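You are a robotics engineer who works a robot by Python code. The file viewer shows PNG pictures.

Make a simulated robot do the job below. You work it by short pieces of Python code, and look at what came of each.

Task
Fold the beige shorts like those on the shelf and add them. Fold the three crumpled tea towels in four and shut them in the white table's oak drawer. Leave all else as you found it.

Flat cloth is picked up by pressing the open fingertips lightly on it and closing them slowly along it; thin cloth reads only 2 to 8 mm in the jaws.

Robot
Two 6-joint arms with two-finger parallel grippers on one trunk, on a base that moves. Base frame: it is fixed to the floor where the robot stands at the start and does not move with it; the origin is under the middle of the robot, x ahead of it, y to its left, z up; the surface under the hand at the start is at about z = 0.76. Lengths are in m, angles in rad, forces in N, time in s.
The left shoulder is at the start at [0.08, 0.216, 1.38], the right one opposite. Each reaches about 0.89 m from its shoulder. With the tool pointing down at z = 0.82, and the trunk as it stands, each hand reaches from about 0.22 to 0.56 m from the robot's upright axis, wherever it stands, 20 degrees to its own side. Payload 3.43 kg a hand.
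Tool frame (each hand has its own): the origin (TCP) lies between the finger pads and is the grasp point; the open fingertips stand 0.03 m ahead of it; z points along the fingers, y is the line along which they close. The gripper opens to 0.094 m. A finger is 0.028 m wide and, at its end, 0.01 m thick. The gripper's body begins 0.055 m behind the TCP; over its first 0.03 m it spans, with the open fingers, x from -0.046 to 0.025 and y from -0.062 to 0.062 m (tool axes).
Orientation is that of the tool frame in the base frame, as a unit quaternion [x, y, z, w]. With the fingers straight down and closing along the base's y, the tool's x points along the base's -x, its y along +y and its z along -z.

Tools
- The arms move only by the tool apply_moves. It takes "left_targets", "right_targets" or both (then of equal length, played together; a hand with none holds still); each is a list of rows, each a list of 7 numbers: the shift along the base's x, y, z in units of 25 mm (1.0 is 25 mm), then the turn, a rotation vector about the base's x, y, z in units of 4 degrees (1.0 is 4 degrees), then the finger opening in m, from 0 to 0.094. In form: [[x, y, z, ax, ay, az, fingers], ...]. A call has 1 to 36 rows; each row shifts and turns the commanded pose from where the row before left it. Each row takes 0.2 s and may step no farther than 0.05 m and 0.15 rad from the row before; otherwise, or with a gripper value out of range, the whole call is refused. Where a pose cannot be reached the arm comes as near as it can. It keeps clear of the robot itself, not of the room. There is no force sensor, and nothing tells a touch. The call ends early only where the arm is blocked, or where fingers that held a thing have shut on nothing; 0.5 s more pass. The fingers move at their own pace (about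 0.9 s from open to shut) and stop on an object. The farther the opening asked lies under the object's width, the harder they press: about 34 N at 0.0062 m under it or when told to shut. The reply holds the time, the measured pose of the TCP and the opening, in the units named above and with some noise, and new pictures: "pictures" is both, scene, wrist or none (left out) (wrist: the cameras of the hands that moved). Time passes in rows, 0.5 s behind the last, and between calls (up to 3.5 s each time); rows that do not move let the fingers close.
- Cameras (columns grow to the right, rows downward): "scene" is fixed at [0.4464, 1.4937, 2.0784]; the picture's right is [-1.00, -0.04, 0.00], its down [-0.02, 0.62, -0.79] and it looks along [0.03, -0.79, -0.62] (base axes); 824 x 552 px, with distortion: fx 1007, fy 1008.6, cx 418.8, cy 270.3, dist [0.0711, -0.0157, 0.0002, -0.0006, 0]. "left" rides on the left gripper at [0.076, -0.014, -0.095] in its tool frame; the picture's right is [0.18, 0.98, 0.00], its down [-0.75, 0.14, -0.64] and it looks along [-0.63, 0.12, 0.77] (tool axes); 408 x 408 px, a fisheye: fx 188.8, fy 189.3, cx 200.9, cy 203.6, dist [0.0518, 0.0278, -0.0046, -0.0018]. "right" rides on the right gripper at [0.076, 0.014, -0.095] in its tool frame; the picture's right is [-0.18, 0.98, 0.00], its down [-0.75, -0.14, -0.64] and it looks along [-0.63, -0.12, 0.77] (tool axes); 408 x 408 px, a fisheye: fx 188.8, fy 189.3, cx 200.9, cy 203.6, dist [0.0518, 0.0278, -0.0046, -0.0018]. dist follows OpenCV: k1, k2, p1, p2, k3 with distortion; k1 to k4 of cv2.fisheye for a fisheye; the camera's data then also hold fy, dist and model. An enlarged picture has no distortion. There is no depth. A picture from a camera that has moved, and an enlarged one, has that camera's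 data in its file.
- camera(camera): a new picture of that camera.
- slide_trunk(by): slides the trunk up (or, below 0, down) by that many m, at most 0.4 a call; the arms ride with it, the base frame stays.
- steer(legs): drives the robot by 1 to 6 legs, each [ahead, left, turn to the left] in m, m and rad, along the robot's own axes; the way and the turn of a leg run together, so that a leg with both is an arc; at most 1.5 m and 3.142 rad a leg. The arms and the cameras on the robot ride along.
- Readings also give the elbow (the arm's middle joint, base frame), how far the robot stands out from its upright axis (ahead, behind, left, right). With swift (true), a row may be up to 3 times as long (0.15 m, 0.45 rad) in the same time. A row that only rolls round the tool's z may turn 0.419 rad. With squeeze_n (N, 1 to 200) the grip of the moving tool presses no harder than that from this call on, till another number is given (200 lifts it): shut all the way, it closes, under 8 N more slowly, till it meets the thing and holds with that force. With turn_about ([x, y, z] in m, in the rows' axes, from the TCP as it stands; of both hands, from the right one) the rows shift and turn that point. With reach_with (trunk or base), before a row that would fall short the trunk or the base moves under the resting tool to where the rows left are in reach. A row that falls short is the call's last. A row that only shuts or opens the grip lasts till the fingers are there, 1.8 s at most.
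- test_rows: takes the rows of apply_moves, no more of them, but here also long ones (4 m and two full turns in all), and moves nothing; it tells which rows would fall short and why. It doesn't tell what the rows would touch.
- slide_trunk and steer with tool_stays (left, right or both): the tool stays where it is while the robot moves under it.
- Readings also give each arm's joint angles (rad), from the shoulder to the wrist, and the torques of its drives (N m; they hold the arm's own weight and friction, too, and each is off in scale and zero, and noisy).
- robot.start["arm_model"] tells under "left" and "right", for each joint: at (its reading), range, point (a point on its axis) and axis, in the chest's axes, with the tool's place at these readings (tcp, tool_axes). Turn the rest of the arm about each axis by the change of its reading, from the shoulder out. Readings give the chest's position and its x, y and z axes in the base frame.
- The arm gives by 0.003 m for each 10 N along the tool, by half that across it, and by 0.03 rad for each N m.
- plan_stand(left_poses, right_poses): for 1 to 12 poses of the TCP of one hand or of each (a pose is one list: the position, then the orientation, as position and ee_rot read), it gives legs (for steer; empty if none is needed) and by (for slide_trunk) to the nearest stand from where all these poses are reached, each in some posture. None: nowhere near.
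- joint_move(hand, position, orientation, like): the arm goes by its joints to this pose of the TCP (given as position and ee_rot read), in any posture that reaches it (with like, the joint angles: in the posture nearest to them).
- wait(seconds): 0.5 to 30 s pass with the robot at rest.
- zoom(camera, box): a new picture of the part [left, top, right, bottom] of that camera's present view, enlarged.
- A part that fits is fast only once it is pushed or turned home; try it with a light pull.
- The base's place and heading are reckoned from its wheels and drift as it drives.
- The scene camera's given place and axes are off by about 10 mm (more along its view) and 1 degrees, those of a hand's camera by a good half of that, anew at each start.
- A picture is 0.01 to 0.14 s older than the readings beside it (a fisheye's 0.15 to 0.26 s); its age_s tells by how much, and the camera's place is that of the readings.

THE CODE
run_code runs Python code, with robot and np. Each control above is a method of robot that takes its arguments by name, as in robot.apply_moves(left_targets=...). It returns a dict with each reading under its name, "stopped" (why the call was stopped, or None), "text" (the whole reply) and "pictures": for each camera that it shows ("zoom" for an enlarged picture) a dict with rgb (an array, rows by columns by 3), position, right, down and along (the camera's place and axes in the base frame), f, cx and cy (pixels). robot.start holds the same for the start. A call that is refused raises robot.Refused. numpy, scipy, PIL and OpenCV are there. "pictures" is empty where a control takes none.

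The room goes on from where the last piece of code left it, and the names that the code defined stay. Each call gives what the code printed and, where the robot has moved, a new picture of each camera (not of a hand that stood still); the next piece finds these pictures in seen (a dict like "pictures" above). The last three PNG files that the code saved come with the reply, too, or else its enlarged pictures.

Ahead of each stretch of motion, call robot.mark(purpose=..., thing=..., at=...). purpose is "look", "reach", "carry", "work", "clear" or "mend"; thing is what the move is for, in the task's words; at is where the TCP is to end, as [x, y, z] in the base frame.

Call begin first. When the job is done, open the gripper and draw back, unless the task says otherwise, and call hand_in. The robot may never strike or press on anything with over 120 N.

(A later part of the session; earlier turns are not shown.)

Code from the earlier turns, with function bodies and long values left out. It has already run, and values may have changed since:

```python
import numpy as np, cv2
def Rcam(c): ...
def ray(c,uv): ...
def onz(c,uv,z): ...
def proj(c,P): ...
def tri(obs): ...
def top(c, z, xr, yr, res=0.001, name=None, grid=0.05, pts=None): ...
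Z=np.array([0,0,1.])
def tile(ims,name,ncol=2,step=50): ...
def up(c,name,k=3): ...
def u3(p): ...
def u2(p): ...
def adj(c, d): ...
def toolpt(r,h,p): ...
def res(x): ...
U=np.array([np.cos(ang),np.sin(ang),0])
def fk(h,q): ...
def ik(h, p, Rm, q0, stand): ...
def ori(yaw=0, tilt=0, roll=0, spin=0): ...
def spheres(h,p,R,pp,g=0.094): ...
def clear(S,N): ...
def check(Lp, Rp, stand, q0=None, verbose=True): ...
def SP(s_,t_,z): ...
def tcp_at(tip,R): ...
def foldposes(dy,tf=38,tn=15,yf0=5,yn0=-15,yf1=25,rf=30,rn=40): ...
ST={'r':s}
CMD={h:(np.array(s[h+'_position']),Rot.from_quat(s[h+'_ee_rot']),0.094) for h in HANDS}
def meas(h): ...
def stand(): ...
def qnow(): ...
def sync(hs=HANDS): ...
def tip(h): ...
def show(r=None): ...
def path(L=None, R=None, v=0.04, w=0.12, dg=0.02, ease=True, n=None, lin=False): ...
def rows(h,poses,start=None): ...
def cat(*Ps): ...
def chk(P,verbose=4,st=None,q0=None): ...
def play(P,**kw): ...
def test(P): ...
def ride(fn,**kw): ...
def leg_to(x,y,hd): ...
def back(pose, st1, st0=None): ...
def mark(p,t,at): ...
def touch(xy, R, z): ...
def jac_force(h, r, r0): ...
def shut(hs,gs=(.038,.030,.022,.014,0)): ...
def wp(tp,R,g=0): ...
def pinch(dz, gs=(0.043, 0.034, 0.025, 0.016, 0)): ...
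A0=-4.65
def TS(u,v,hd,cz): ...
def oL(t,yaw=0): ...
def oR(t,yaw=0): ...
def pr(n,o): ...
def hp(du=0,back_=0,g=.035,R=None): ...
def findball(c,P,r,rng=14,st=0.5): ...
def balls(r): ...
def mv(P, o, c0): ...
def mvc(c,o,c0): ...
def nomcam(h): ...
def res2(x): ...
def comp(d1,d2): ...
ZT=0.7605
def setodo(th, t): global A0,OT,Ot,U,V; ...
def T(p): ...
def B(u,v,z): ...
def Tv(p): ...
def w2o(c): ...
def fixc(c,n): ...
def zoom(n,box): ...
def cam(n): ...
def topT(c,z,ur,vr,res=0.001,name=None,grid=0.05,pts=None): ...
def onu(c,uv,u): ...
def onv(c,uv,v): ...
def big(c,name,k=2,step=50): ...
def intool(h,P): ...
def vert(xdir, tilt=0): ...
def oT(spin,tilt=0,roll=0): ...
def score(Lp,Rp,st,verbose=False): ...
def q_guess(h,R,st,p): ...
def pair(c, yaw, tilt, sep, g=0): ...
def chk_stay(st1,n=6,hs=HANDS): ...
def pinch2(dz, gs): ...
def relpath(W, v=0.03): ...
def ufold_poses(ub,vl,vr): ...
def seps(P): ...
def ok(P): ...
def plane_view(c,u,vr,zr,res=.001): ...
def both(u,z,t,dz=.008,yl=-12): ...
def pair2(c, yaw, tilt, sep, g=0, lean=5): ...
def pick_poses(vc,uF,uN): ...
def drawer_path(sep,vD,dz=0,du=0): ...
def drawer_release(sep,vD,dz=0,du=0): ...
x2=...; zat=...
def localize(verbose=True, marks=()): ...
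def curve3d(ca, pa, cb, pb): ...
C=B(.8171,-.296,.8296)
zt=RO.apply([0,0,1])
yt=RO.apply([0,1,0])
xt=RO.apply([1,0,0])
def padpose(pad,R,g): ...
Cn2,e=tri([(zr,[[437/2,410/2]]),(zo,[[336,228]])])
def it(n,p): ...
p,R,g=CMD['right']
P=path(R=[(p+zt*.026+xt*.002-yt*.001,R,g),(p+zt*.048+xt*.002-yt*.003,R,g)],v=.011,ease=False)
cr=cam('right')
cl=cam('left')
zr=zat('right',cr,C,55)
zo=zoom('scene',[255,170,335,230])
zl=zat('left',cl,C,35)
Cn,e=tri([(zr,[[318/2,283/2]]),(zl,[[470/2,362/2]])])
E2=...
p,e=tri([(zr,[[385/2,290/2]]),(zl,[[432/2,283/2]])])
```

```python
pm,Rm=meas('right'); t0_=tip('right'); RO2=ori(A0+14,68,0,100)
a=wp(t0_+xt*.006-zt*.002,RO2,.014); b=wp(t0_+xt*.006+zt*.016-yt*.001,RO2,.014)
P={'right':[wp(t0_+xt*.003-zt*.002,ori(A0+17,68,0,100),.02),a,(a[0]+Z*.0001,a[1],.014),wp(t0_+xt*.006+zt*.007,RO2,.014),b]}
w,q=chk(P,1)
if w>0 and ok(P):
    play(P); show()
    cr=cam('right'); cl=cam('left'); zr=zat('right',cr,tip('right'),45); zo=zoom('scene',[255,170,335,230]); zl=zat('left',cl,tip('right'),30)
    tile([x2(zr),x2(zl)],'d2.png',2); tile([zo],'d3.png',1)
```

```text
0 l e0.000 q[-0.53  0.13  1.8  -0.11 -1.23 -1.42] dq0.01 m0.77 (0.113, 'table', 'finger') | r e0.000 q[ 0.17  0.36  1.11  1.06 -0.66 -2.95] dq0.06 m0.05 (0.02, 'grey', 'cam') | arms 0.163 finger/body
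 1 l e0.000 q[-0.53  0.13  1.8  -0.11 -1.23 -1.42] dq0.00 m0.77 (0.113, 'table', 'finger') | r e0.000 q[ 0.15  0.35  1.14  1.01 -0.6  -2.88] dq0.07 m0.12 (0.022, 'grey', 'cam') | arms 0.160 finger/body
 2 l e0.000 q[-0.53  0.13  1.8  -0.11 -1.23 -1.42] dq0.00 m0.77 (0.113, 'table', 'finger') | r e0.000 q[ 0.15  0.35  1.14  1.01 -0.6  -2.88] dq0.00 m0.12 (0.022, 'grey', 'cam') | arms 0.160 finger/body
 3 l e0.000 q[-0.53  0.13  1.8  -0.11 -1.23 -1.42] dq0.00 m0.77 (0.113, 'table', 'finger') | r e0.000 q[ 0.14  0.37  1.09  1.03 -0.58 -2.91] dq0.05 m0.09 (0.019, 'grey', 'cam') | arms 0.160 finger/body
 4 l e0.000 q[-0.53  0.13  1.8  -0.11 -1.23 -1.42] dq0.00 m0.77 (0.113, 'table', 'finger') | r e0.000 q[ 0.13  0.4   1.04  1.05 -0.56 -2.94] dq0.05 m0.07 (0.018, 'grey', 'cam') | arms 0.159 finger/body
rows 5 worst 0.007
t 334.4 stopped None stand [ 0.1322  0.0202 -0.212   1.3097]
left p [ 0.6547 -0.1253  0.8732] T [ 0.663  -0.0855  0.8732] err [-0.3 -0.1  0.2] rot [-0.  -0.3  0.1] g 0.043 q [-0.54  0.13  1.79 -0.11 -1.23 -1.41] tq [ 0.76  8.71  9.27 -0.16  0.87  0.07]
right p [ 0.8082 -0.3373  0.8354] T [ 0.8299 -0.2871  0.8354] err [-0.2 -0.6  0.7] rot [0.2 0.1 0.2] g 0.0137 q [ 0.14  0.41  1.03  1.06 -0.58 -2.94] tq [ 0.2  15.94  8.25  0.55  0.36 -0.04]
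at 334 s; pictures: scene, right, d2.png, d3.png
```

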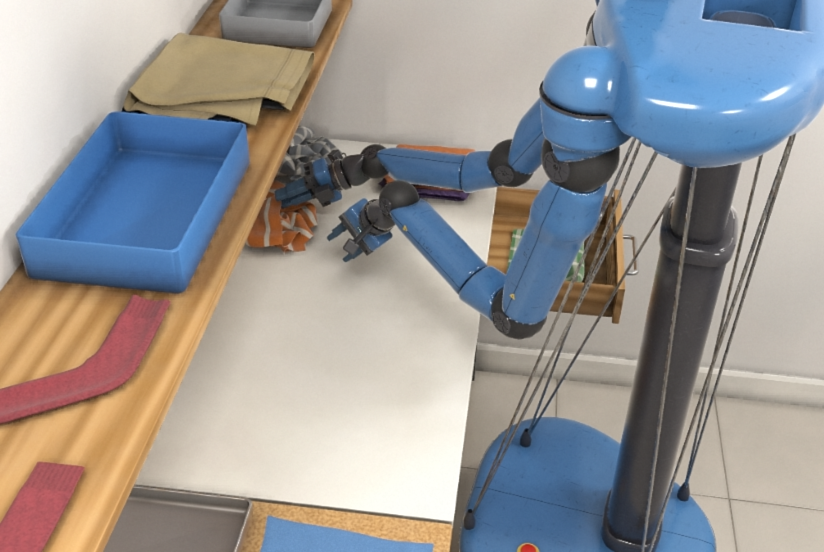

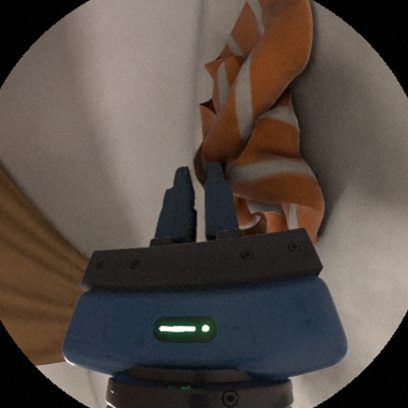

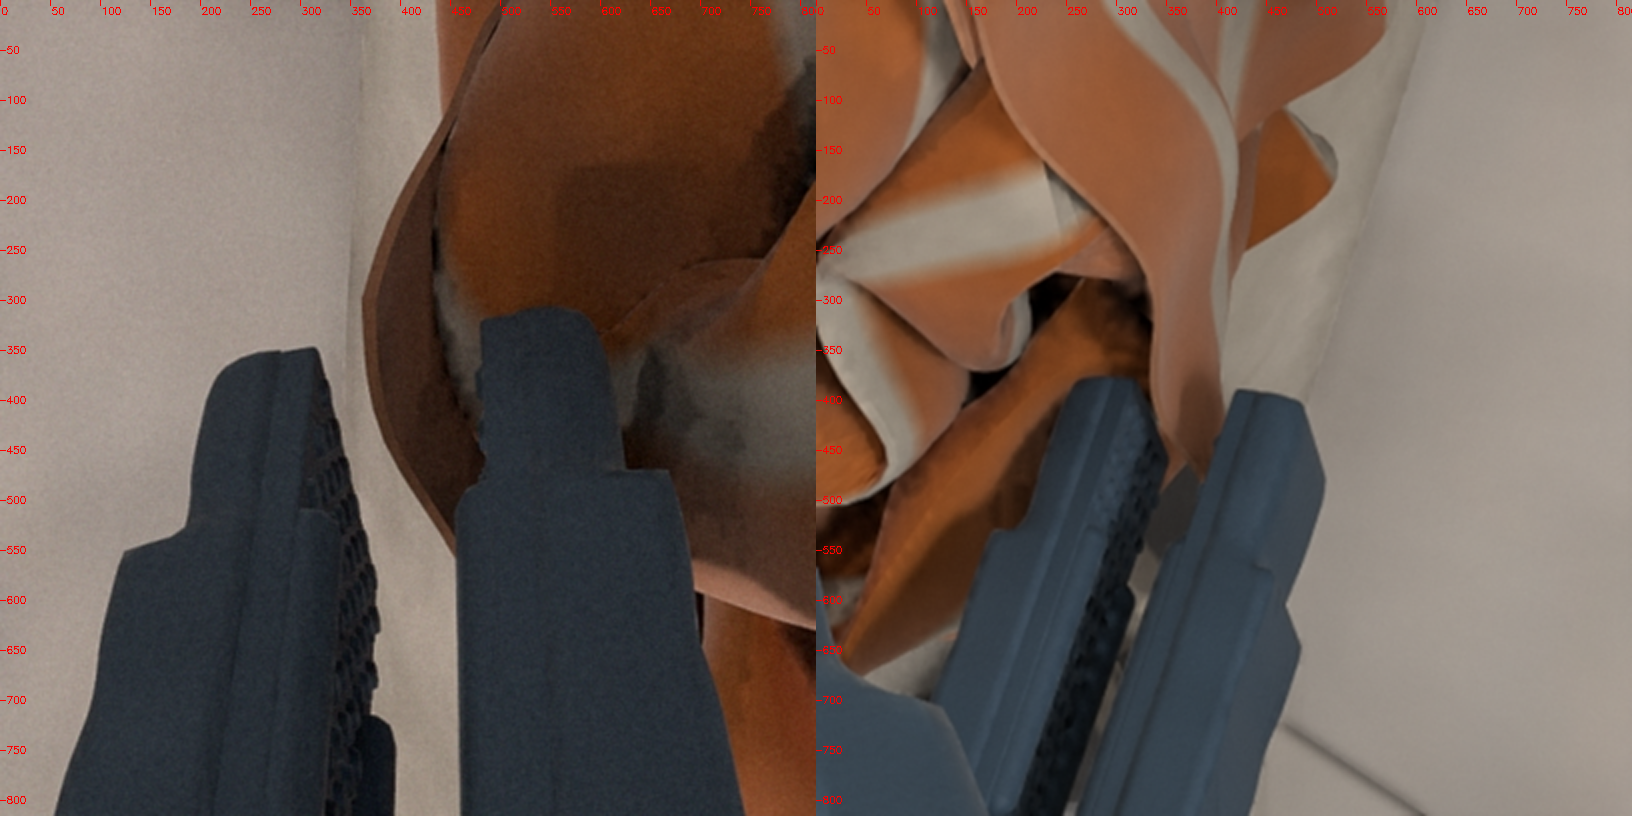

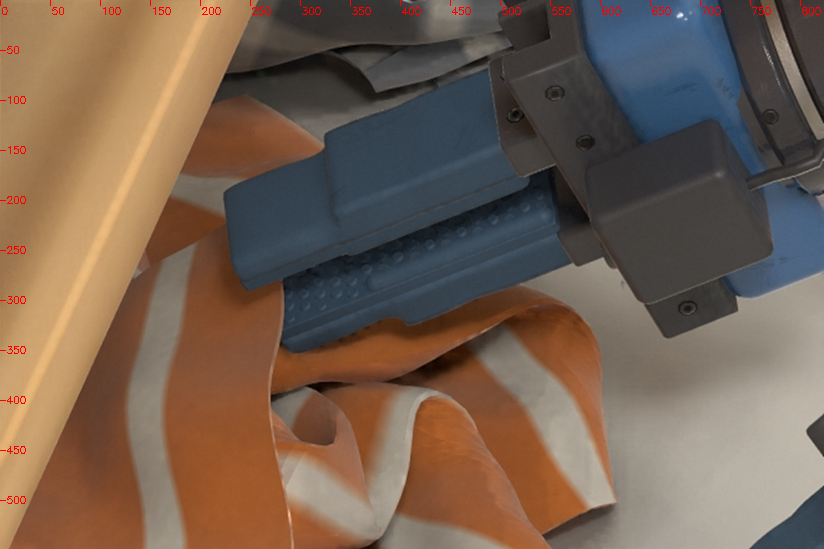

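```python
Cn,e=tri([(zr,[[363/2,297/2]]),(zl,[[396/2,500/2]])]); print(e); it('C',Cn)
E2=curve3d(zl,np.array([[390,485],[365,450],[345,420],[335,370],[338,320]])/2,zr,np.array([[363,297],[368,380],[385,440],[420,505],[455,560],[490,620]])/2)
for p in E2: it('edge',p)
d=ray(zr,[[363/2,297/2]])[0]
for t in (.125,.13,.135,.14,.145): it('ray',zr['position']+d*t)
pm,Rm=meas('right'); print(proj(zr,pm+Rm.apply([[.014,.007,.03],[.014,-.007,.03],[-.014,.007,.03],[0,.007,.03]]))*2, proj(zo,pm+Rm.apply([[.014,.007,.03],[-.014,.007,.03],[-.014,-.007,.03]])))
```

```text
[0.00026182005992143566, 0.00026182005992146385]
C [17.1 -1.4 25.1]
[195.  242.5] [ 0.8555 -0.2904  0.8298] 0.0 [184. 185.]
[182.5 225. ] [ 0.8508 -0.2791  0.8266] 0.0 [204. 242.]
[172.5 210. ] [ 0.8487 -0.272   0.8232] 0.0 [221. 270.]
[167.5 185. ] [ 0.8497 -0.2636  0.8193] 0.0 [233. 290.]
[169. 160.] [ 0.8528 -0.2568  0.8164] 0.0 [237. 297.]
edge [10.1 -2.1 24.3]
edge [-2.5 -0.6 23.9]
edge [-10.3   1.3  24.9]
edge [-18.5   2.4  29.1]
edge [-24.4   2.4  34.6]
ray [27.2  1.8  3.6]
ray [25.1  1.2  8.1]
ray [22.9  0.6 12.5]
ray [20.8 -0.  17. ]
ray [18.7 -0.6 21.5]
[[457.0578 288.1102]
 [310.1347 312.8036]
 [502.7758 533.9768]
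 [481.169  417.7775]] [[259.3651 249.1591]
 [268.8325 327.337 ]
 [243.5711 289.9218]]
at 334 s; pictures: none, as the robot has not moved
```

```python
p,R,g=CMD['right']
play({'right':[(p+R.apply([0,-.001,.002]),R,0),(p+R.apply([0,-.001,.002]),R,0)]}); show()
if ST['r']['right_grip_width']>.0005:
    P=path(R=[wp(B(.805,-.305,.862),oR(66,8),0)],v=.02); w,q=chk(P,0)
    mark('work','orange tea towel',P['right'][-1][0]); play(P); show()
cr=cam('right'); cl=cam('left'); zr=zat('right',cr,tip('right'),45); zo=zoom('scene',[245,160,355,260]); zl=zat('left',cl,tip('right'),40)
tile([x2(zr),x2(zl)],'d2.png',2); tile([zo],'d3.png',1)
```

```text
t 335.0 stopped None stand [ 0.1322  0.0202 -0.212   1.3097]
left p [ 0.6548 -0.1253  0.8732] T [ 0.6631 -0.0855  0.8732] err [-0.2 -0.1  0.2] rot [-0.  -0.3  0.1] g 0.043 q [-0.54  0.13  1.79 -0.11 -1.23 -1.41] tq [ 0.69  8.71  9.27 -0.2   0.89  0.07]
right p [ 0.8099 -0.3359  0.8349] T [ 0.8315 -0.2856  0.8349] err [-0.7  0.2  0.1] rot [-0.1  0.2 -0.1] g 0.0019 q [ 0.13  0.41  1.03  1.05 -0.56 -2.93] tq [ 0.29 16.34  7.97  0.59  0.33 -0.11]
rows 6 worst 0.019
t 336.6 stopped None stand [ 0.1322  0.0202 -0.212   1.3097]
left p [ 0.6547 -0.1252  0.8732] T [ 0.663  -0.0854  0.8732] err [-0.3  0.   0.2] rot [-0.  -0.3  0.1] g 0.043 q [-0.54  0.13  1.79 -0.11 -1.23 -1.41] tq [ 0.52  8.67  9.37 -0.2   0.88  0.1 ]
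right p [ 0.7546 -0.3558  0.8747] T [ 0.7777 -0.309   0.8747] err [-0.2 -0.2  0.5] rot [-0.2 -0.   0.1] g 0.0019 q [ 0.18  0.22  1.44  0.7  -0.69 -2.36] tq [ 0.43 13.5   8.24  0.54  0.73 -0.04]
at 337 s; pictures: scene, right, d2.png, d3.png
```

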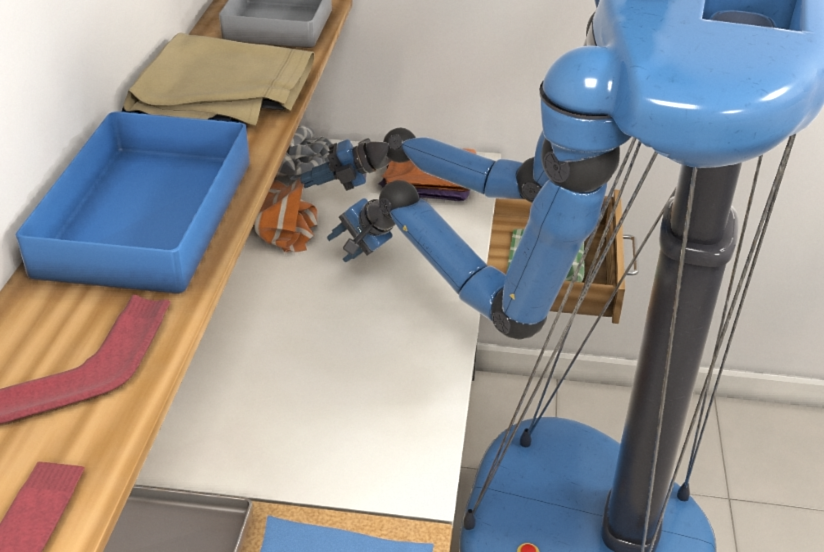

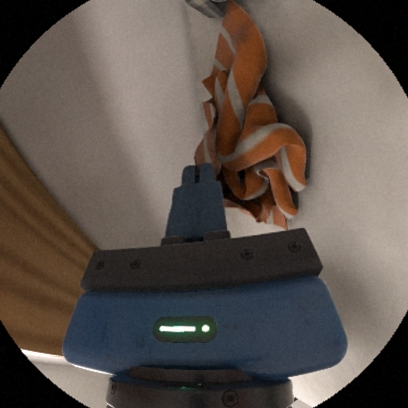

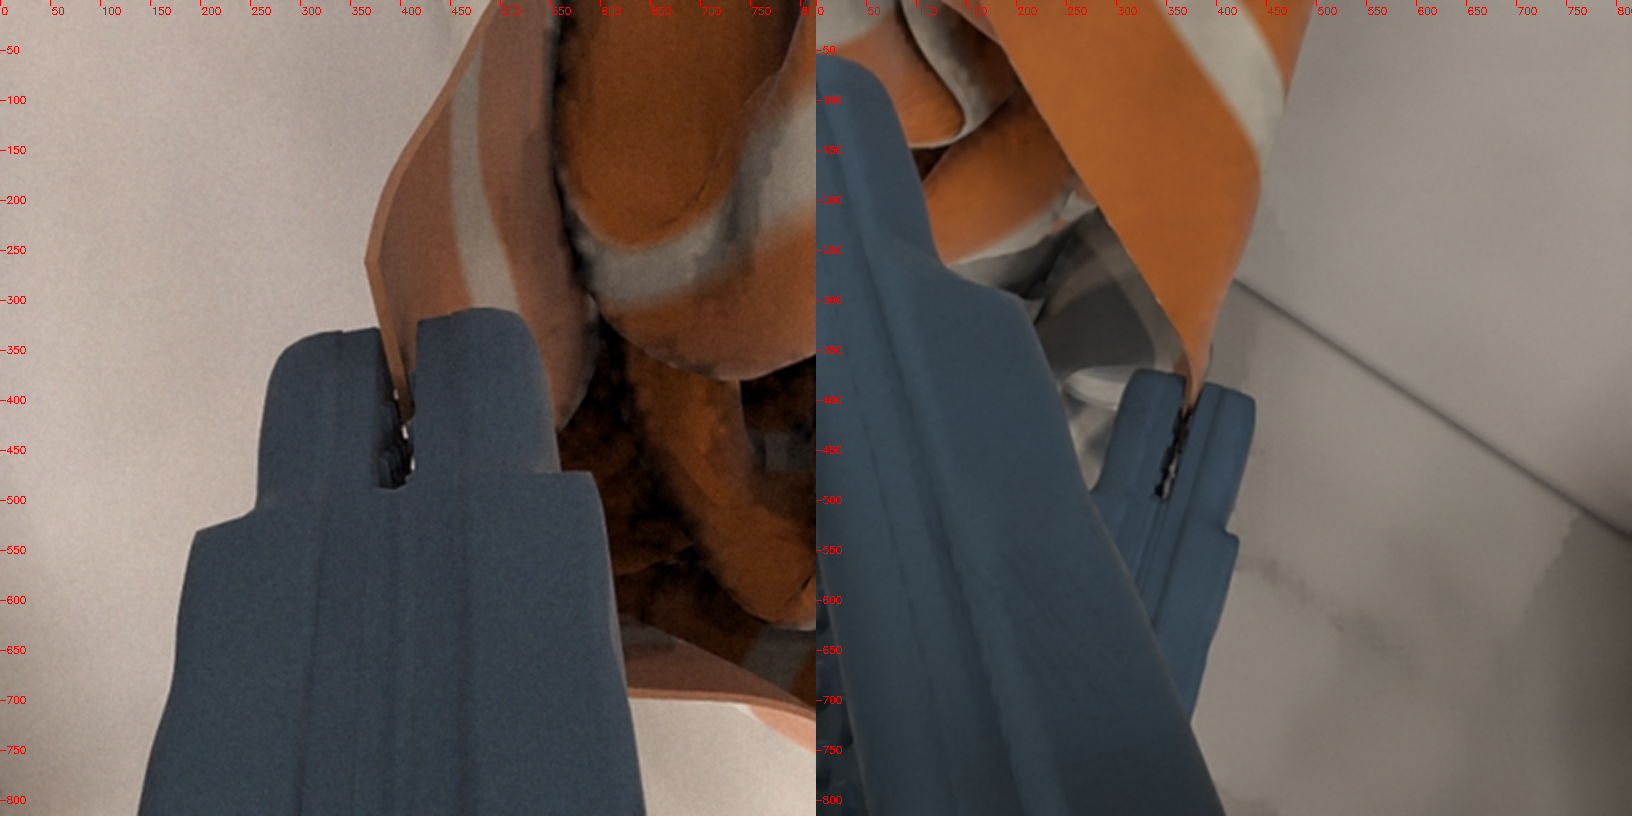

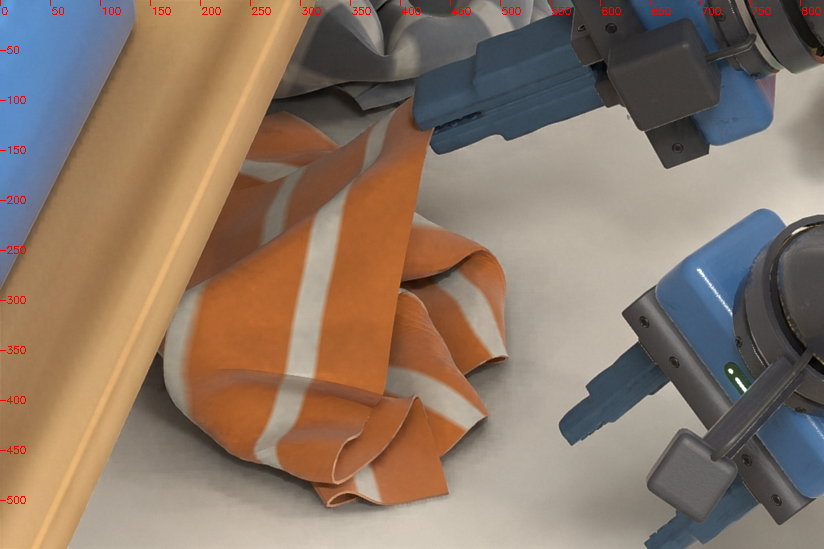

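```python
P=path(R=[wp(B(.765,-.36,.885),oR(64,12),0),wp(B(.725,-.415,.895),oR(62,15),0)],v=.022); w,q=chk(P,3)
if w>.003 and ok(P):
    mark('work','orange tea towel',P['right'][-1][0]); play(P); show()
cr=cam('right'); cl=cam('left'); zo=zoom('scene',[240,140,380,265]); zl=zat('left',cl,B(.79,-.22,.79),55)
tile([zo,x2(zl)],'d2.png',2)
```

```text
0 l e0.000 q[-0.53  0.13  1.8  -0.11 -1.23 -1.42] dq0.01 m0.77 (0.113, 'table', 'finger') | r e0.000 q[ 0.19  0.22  1.47  0.71 -0.71 -2.36] dq0.03 m0.64 (0.072, 'grey', 'cam') | arms 0.169 finger/body
 3 l e0.000 q[-0.53  0.13  1.8  -0.11 -1.23 -1.42] dq0.00 m0.77 (0.113, 'table', 'finger') | r e0.000 q[ 0.34  0.21  1.55  0.8  -0.94 -2.47] dq0.08 m0.53 (0.059, 'grey', 'finger') | arms 0.227 finger/body
 6 l e0.000 q[-0.53  0.13  1.8  -0.11 -1.23 -1.42] dq0.00 m0.77 (0.113, 'table', 'finger') | r e0.000 q[ 0.49  0.23  1.58  0.87 -1.13 -2.57] dq0.06 m0.43 (0.068, 'grey', 'finger') | arms 0.271 fore/upper
 7 l e0.000 q[-0.53  0.13  1.8  -0.11 -1.23 -1.42] dq0.00 m0.77 (0.113, 'table', 'finger') | r e0.000 q[ 0.52  0.24  1.57  0.88 -1.15 -2.58] dq0.03 m0.42 (0.072, 'grey', 'finger') | arms 0.273 fore/upper
rows 8 worst 0.057
t 338.6 stopped None stand [ 0.1322  0.0202 -0.212   1.3097]
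left p [ 0.6547 -0.1253  0.8732] T [ 0.663  -0.0855  0.8732] err [-0.3 -0.1  0.2] rot [-0.  -0.3  0.1] g 0.043 q [-0.54  0.13  1.79 -0.11 -1.23 -1.41] tq [ 0.51  8.92  9.3  -0.19  0.87  0.08]
right p [ 0.6683 -0.4633  0.9093] T [ 0.6985 -0.4219  0.9093] err [-0.9  0.   0.2] rot [-0.1 -0.   0. ] g 0.0019 q [ 0.52  0.24  1.57  0.88 -1.16 -2.59] tq [-0.04 13.29  8.15  0.8   0.59 -0.02]
at 339 s; pictures: scene, right, d2.png
```

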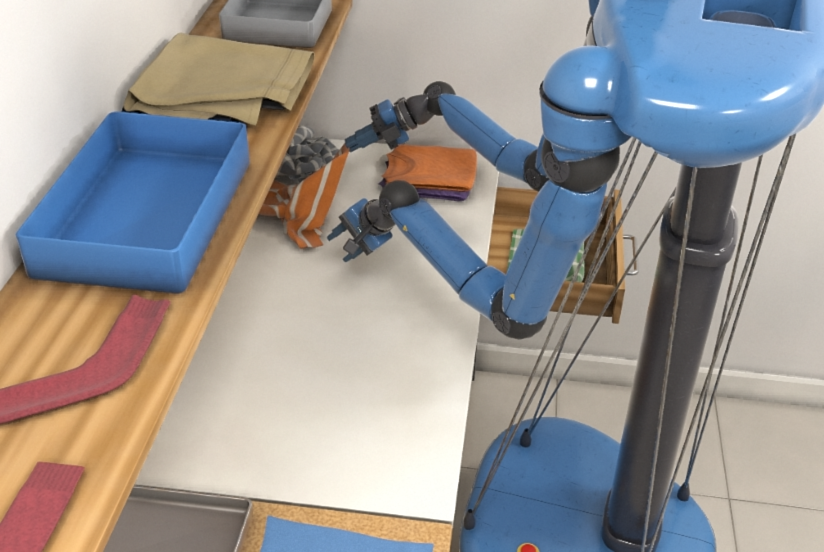

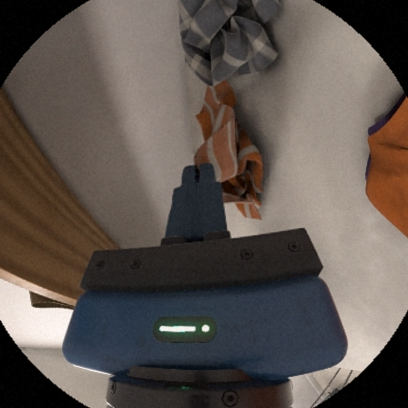

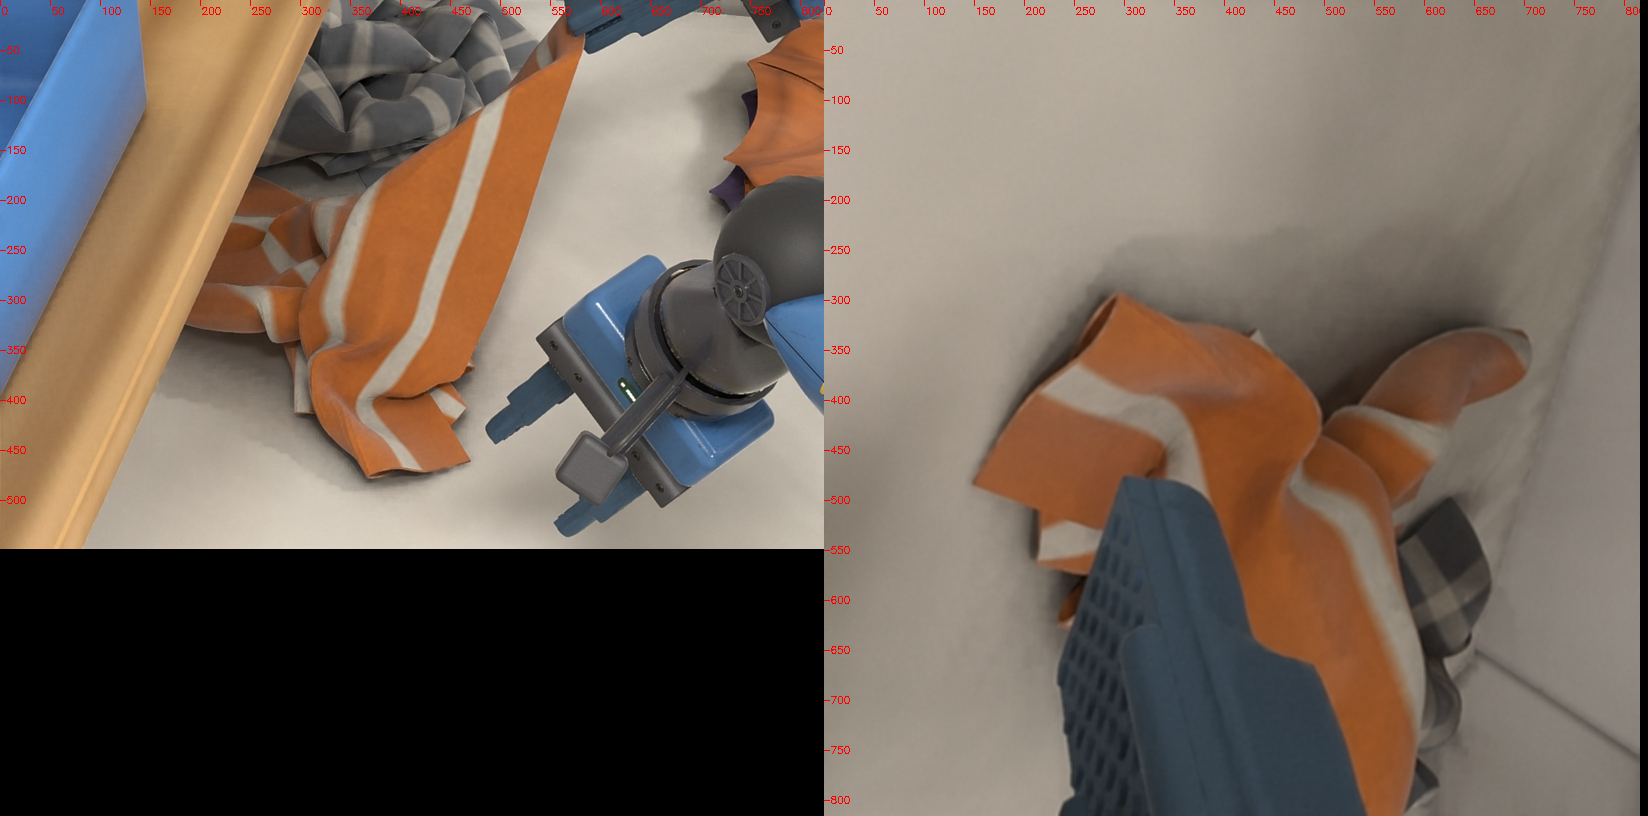

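```python
zo=zoom('scene',[285,210,340,255]); zl=zoom('left',[200,120,255,175]); zr=zoom('right',[220,180,275,235])
tile([x2(zl),x2(zr)],'d2.png',2); tile([zo],'d3.png',1)
```

```text
at 339 s; pictures: d2.png, d3.png
```

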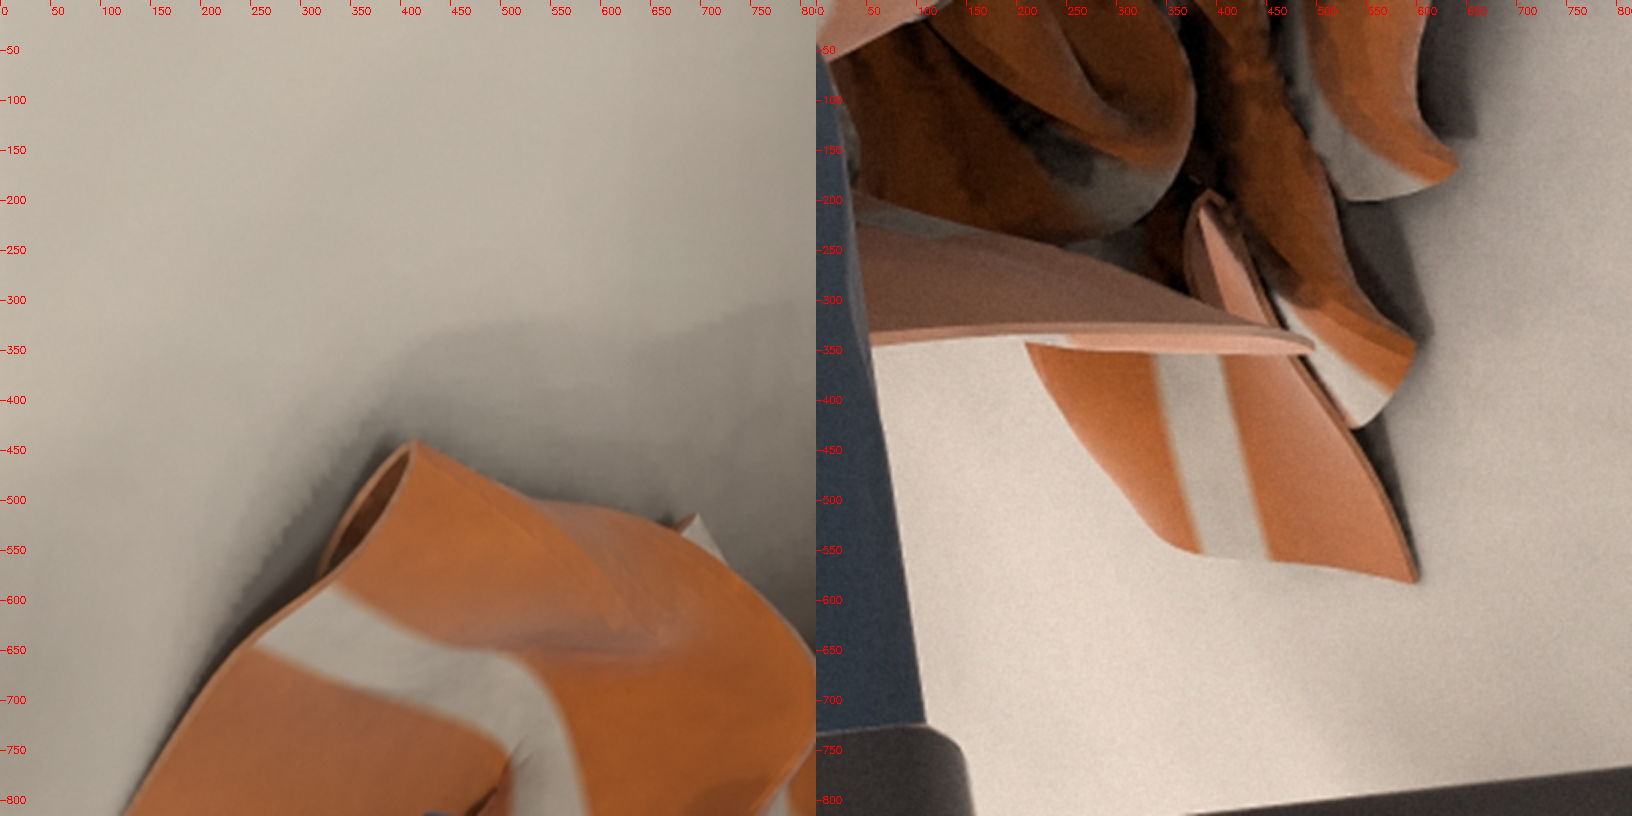

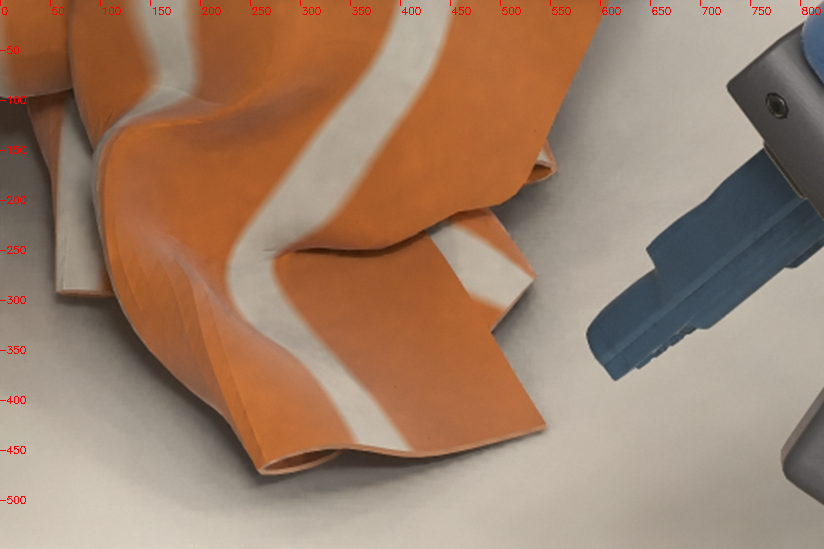

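```python
O3,e=tri([(zo,[[545,427]]),(zr,[[602/2,582/2]])]); print(T(O3),e)
pr('stripe a',[(zo,[[410,452]]),(zr,[[455/2,560/2]]),(zl,[[253/2,645/2]])]); pr('fold',[(zo,[[262,470]]),(zl,[[412/2,443/2]])])
curve3d(zo,[[492,333],[430,233]],zr,np.array([[602,582],[575,490],[540,425],[480,350],[440,270],[400,200]])/2)
def press(xy,R,z):
    # TCP for shut fingertips whose lowest (rounded) edge is at xy, height z
    c=min([R.apply([sx*.010,sy*.006,.026]) for sx in (-1,0,1) for sy in (-1,1)],key=lambda a:round(a[2],4)+1e-6*abs(a@R.apply([1,0,0])))
    return np.array([xy[0]-c[0],xy[1]-c[1],z+.004-c[2]])
tile([topT(zo,ZT+.006,(.73,.85),(-.27,-.15),.0002,grid=.02)],'d3.png',1,0)
```

```text
[ 0.741  -0.2137  0.7601] [0.0011941067171917486, 0.0011941067171915656]
stripe a [ 0.7623 -0.1959  0.7658] [0.0002 0.0019 0.0017]
fold [ 0.7851 -0.1785  0.7725] [0.0004 0.0004]
[492, 333] [ 0.7565 -0.2364  0.7635] 0.0 [266. 207.]
[430, 233] [ 0.7718 -0.2557  0.7704] 0.0 [220. 135.]
at 339 s; pictures: d3.png
```

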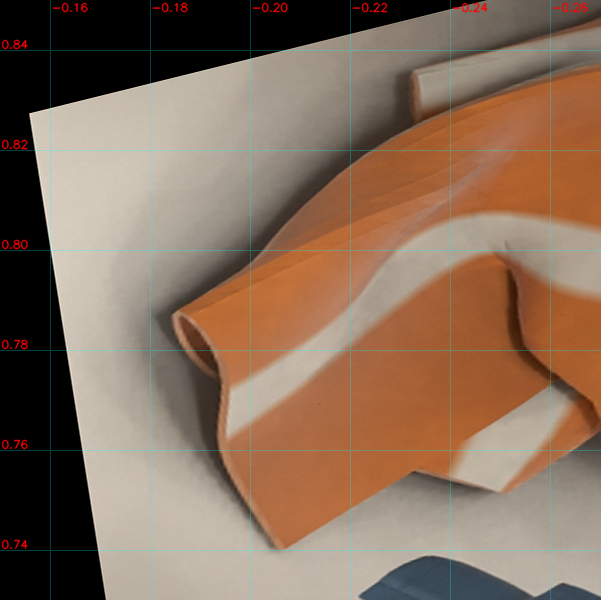

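```python
Ra=oL(24,-25); Rb_=oL(20,-40); Rc=oL(14,-55); zP=.7598
a=press(B(.777,-.211,0)[:2],Ra,zP); m_=press(B(.58,-.11,0)[:2],Rb_,zP); b=press(B(.387,-.01,0)[:2],Rc,zP)
print(T(a+Ra.apply([0,0,.03])),T(b+Rc.apply([0,0,.03])))
old=dict(CMD)
P0=path(L=[(a+Z*.045-U*.02,Ra,0),(a+Z*.015,Ra,0),(a,Ra,0)],v=[.035,.02,.009],dg=.02); w,q=chk(P0,4); print(ok(P0)); CMD['left']=P0['left'][-1]
P1=path([(m_,Rb_,0),(b,Rc,0)],[wp(B(.575,-.33,.885),oR(52,8),0),wp(B(.44,-.245,.875),oR(40,0),0)],v=.03); w,q=chk(P1,3,q0=q)
CMD.update(old)
print([round(float(T(k[0]+min([k[1].apply([sx*.010,sy*.006,.026]) for sx in (-1,1) for sy in (-1,1)],key=lambda a:a[2]))[2]-.004),4) for k in P1['left']])
```

```text
[ 0.7834 -0.214   0.7626] [ 0.3909 -0.0156  0.7614]
 0 l e0.000 q[-0.55  0.19  1.72 -0.12 -1.25 -1.39] dq0.07 m0.76 (0.113, 'table', 'finger') | r e0.000 q[ 0.52  0.24  1.57  0.88 -1.15 -2.58] dq0.01 m0.42 (0.072, 'grey', 'finger') | arms 0.267 fore/upper
 4 l e0.000 q[-0.61  0.69  0.9  -0.14 -1.17 -1.24] dq0.23 m0.84 (0.074, 'shelf', 'fore') | r e0.000 q[ 0.52  0.24  1.57  0.88 -1.15 -2.58] dq0.00 m0.42 (0.072, 'grey', 'finger') | arms 0.170 body/body
 8 l e0.008 q[-0.58  1.    0.15 -0.17 -0.75 -1.19] dq0.02 m0.11 (0.048, 'table', 'finger') | r e0.000 q[ 0.52  0.24  1.57  0.88 -1.15 -2.58] dq0.00 m0.42 (0.072, 'grey', 'finger') | arms 0.172 body/finger
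 9 l e0.011 q[-0.58  0.99  0.16 -0.16 -0.76 -1.19] dq0.01 m0.12 (0.045, 'table', 'finger') | r e0.000 q[ 0.52  0.24  1.57  0.88 -1.15 -2.58] dq0.00 m0.42 (0.072, 'grey', 'finger') | arms 0.172 body/finger
rows 10 worst -0.032
left hand would fall short: row 8, 10 (row 8: the arm is stretched; short by 0.005 m and 0.0 rad; the last pose is in reach with the trunk moved by -0.15 m; with reach_with the robot looks for a place from which the rows are in reach)
False
 0 l e0.000 q[-0.58  1.04  0.05 -0.17 -0.69 -1.18] dq0.11 m0.01 (0.045, 'table', 'finger') | r e0.000 q[ 0.52  0.21  1.62  0.86 -1.16 -2.56] dq0.04 m0.44 (0.077, 'grey', 'finger') | arms 0.173 body/finger
 3 l e0.071 q[-0.6   0.47  1.16  2.86  1.25  1.78] dq2.11 m0.00 (0.046, 'table', 'finger') | r e0.000 q[ 0.51  0.03  1.88  0.76 -1.22 -2.44] dq0.09 m0.56 (0.086, 'shirts', 'body') | arms 0.179 body/finger
 6 l e0.084 q[-0.64  0.22  1.55  2.86  1.4   1.7 ] dq0.11 m0.00 (0.046, 'table', 'finger') | r e0.000 q[ 0.5  -0.16  2.1   0.65 -1.26 -2.35] dq0.07 m0.47 (0.1, 'shirts', 'body') | arms 0.182 body/body
 9 l e0.092 q[-0.7  -0.    1.82  2.86  1.5   1.64] dq0.08 m0.00 (0.046, 'table', 'finger') | r e0.000 q[ 0.46 -0.34  2.29  0.54 -1.28 -2.26] dq0.06 m0.28 (0.126, 'shirts', 'body') | arms 0.179 body/body
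12 l e0.095 q[-0.79 -0.2   2.04  2.86  1.56  1.63] dq0.07 m0.00 (0.047, 'table', 'finger') | r e0.000 q[ 0.38 -0.53  2.44  0.4  -1.25 -2.13] dq0.06 m0.13 (0.137, 'table', 'body') | arms 0.167 body/body
15 l e0.094 q[-0.9  -0.35  2.16  2.86  1.56  1.65] dq0.03 m0.00 (0.047, 'table', 'finger') | r e0.000 q[ 0.25 -0.67  2.52  0.27 -1.2  -1.98] dq0.03 m0.04 (0.145, 'table', 'body') | arms 0.160 body/body
rows 16 worst -3.386
[0.7598, 0.7598, 0.7598, 0.7598, 0.7598, 0.7598, 0.7598, 0.7598, 0.7598, 0.7598, 0.7597, 0.7597, 0.7597, 0.7598, 0.7598, 0.7598]
at 339 s; pictures: scene
```

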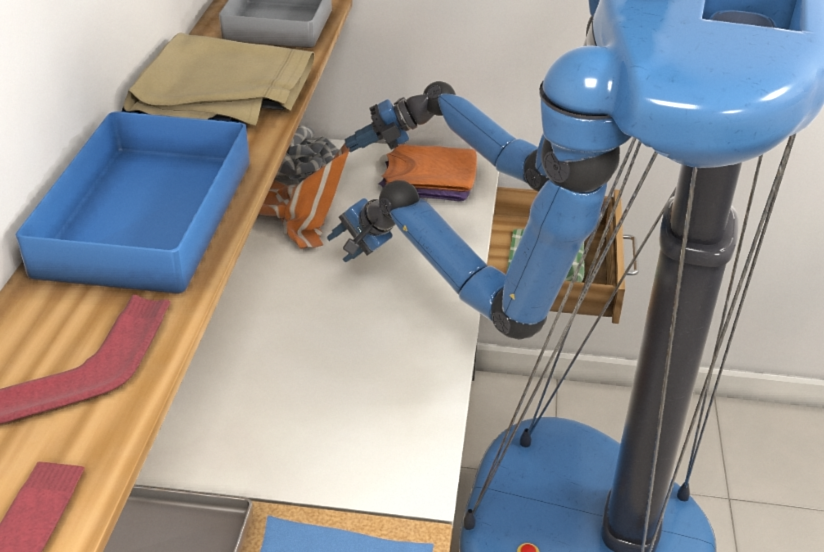

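```python
Ra=oL(38,-35); Rb_=oL(26,-47); Rc=oL(14,-60); zP=.7598
a=press(B(.776,-.211,0)[:2],Ra,zP); m_=press(B(.58,-.11,0)[:2],Rb_,zP); b=press(B(.387,-.01,0)[:2],Rc,zP)
old=dict(CMD)
P0=path(L=[(a+Z*.045-U*.02,Ra,0),(a+Z*.015,Ra,0),(a,Ra,0)],v=[.035,.02,.009],dg=.02); w0,q=chk(P0,4); g0=ok(P0); CMD['left']=P0['left'][-1]
P1=path([(m_,Rb_,0),(b,Rc,0)],[wp(B(.595,-.325,.885),oR(52,8),0),wp(B(.485,-.225,.865),oR(36,0),0)],v=.03); w,q=chk(P1,3,q0=q)
CMD.update(old)
print(g0,ok(cat({'left':P0['left'],'right':[CMD['right']]*len(P0['left'])},P1)))
```

```text
0 l e0.000 q[-0.55  0.17  1.73 -0.11 -1.22 -1.41] dq0.06 m0.79 (0.112, 'table', 'finger') | r e0.000 q[ 0.52  0.24  1.57  0.88 -1.15 -2.58] dq0.01 m0.42 (0.072, 'grey', 'finger') | arms 0.268 fore/upper
 4 l e0.000 q[-0.59  0.52  1.11 -0.1  -0.98 -1.41] dq0.14 m1.03 (0.083, 'table', 'body') | r e0.000 q[ 0.52  0.24  1.57  0.88 -1.15 -2.58] dq0.00 m0.42 (0.072, 'grey', 'finger') | arms 0.185 body/body
 8 l e0.000 q[-0.56  0.64  0.76 -0.09 -0.74 -1.43] dq0.04 m0.72 (0.036, 'table', 'body') | r e0.000 q[ 0.52  0.24  1.57  0.88 -1.15 -2.58] dq0.00 m0.42 (0.072, 'grey', 'finger') | arms 0.195 body/finger
 9 l e0.000 q[-0.56  0.65  0.74 -0.09 -0.73 -1.43] dq0.01 m0.71 (0.033, 'table', 'body') | r e0.000 q[ 0.52  0.24  1.57  0.88 -1.15 -2.58] dq0.00 m0.42 (0.072, 'grey', 'finger') | arms 0.195 body/finger
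rows 10 worst 0.033
 0 l e0.000 q[-0.56  0.6   0.84 -0.08 -0.79 -1.45] dq0.09 m0.80 (0.034, 'table', 'body') | r e0.000 q[ 0.51  0.21  1.61  0.86 -1.16 -2.56] dq0.04 m0.44 (0.077, 'grey', 'finger') | arms 0.195 body/finger
 3 l e0.000 q[-0.58  0.34  1.29 -0.02 -1.06 -1.54] dq0.13 m0.95 (0.041, 'table', 'body') | r e0.000 q[ 0.5   0.04  1.86  0.75 -1.21 -2.43] dq0.08 m0.57 (0.087, 'shirts', 'body') | arms 0.195 body/finger
 6 l e0.000 q[-0.62  0.14  1.6   0.01 -1.25 -1.6 ] dq0.09 m0.76 (0.045, 'table', 'finger') | r e0.000 q[ 0.45 -0.13  2.07  0.62 -1.24 -2.32] dq0.07 m0.49 (0.102, 'shirts', 'body') | arms 0.186 body/body
 9 l e0.000 q[-0.67 -0.05  1.84  0.02 -1.39 -1.64] dq0.07 m0.61 (0.046, 'table', 'finger') | r e0.000 q[ 0.36 -0.28  2.25  0.46 -1.27 -2.16] dq0.06 m0.32 (0.131, 'shirts', 'body') | arms 0.167 body/body
12 l e0.000 q[-0.76 -0.22  2.03  0.02 -1.49 -1.64] dq0.06 m0.51 (0.046, 'table', 'finger') | r e0.000 q[ 0.2  -0.42  2.38  0.26 -1.29 -1.94] dq0.08 m0.19 (0.136, 'table', 'body') | arms 0.148 body/body
15 l e0.000 q[-0.87 -0.35  2.14  0.01 -1.54 -1.6 ] dq0.02 m0.43 (0.047, 'table', 'finger') | r e0.000 q[ 0.01 -0.5   2.44  0.09 -1.32 -1.72] dq0.04 m0.13 (0.137, 'table', 'body') | arms 0.137 body/body
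rows 16 worst 0.019
True True
at 339 s; pictures: scene
```

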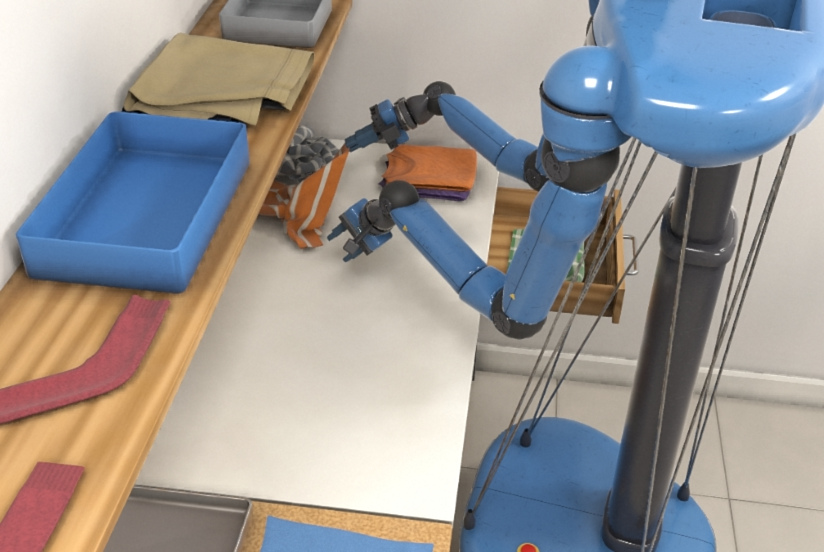

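```python
mark('reach','orange tea towel',a); play(P0); show()
zo=zoom('scene',[275,195,355,265]); tile([zo],'d3.png',1)
```

```text
t 341.1 stopped None stand [ 0.1322  0.0202 -0.212   1.3099]
left p [ 0.7506 -0.2512  0.7919] T [ 0.7669 -0.2049  0.7919] err [ 0.1 -0.4  3.9] rot [-0.2 -0.4  0.1] g 0.0 q [-0.56  0.65  0.75 -0.1  -0.73 -1.42] tq [ 0.98 11.45  4.82  0.03 -0.28  0.04]
right p [ 0.6681 -0.4626  0.9097] T [ 0.6983 -0.4212  0.9097] err [-1.1  0.7  0.6] rot [-0.1 -0.   0. ] g 0.0019 q [ 0.52  0.24  1.57  0.88 -1.16 -2.59] tq [ 0.27 13.36  7.84  0.9   0.62 -0.07]
at 341 s; pictures: scene, left, d3.png
```

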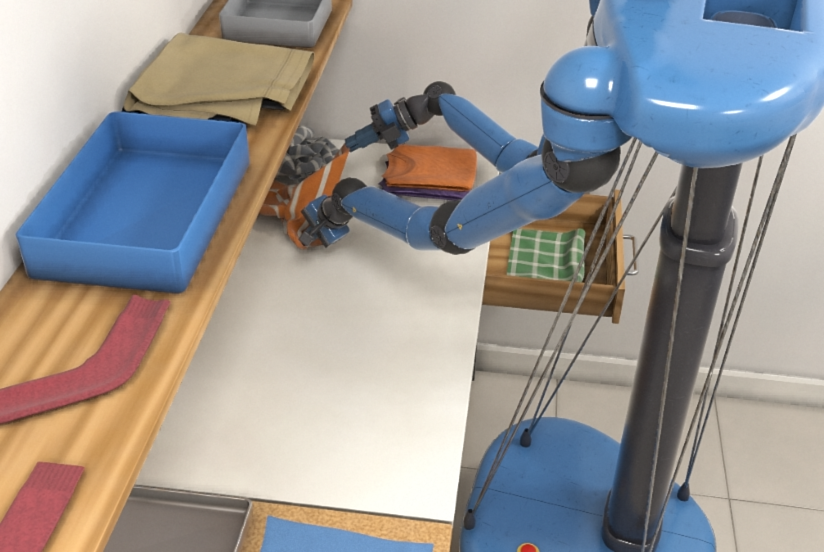

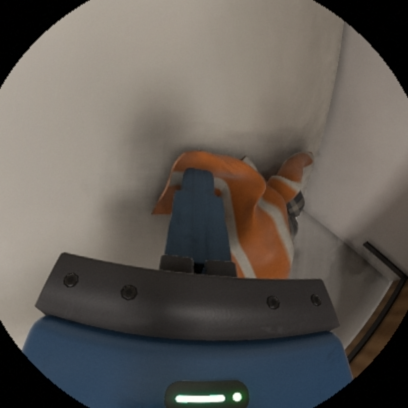

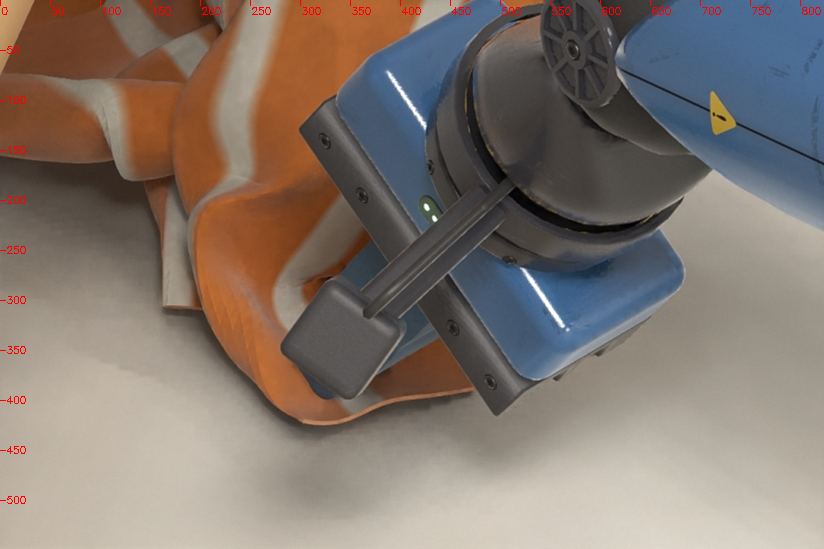

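```python
P1=path([(m_+Z*.001,Rb_,0),(b+Z*.001,Rc,0)],[wp(B(.595,-.325,.885),oR(52,8),0),wp(B(.485,-.225,.865),oR(36,0),0)],v=.03); w,q=chk(P1,0)
mark('carry','orange tea towel',b); play(P1); show()
zo=zoom('scene',[330,200,540,350]); tile([zo],'d3.png',1)
```

```text
rows 16 worst 0.019
t 344.9 stopped None stand [ 0.1322  0.0202 -0.212   1.3098]
left p [ 0.3842 -0.0332  0.7938] T [ 0.3871 -0.0111  0.7938] err [ 0.3 -1.5  2.3] rot [-0.3 -0.6  0.1] g 0.0 q [-0.88 -0.35  2.15 -0.   -1.55 -1.58] tq [ 0.99 -0.16  5.44  0.01 -0.53  0.06]
right p [ 0.4494 -0.2528  0.8898] T [ 0.4664 -0.226   0.8898] err [-1.  -0.9  0.5] rot [-0.  -0.1  0.1] g 0.0019 q [ 0.03 -0.49  2.44  0.11 -1.33 -1.74] tq [ 0.08  0.51  8.15  0.2   0.77 -0.08]
at 345 s; pictures: scene, right, left, d3.png
```

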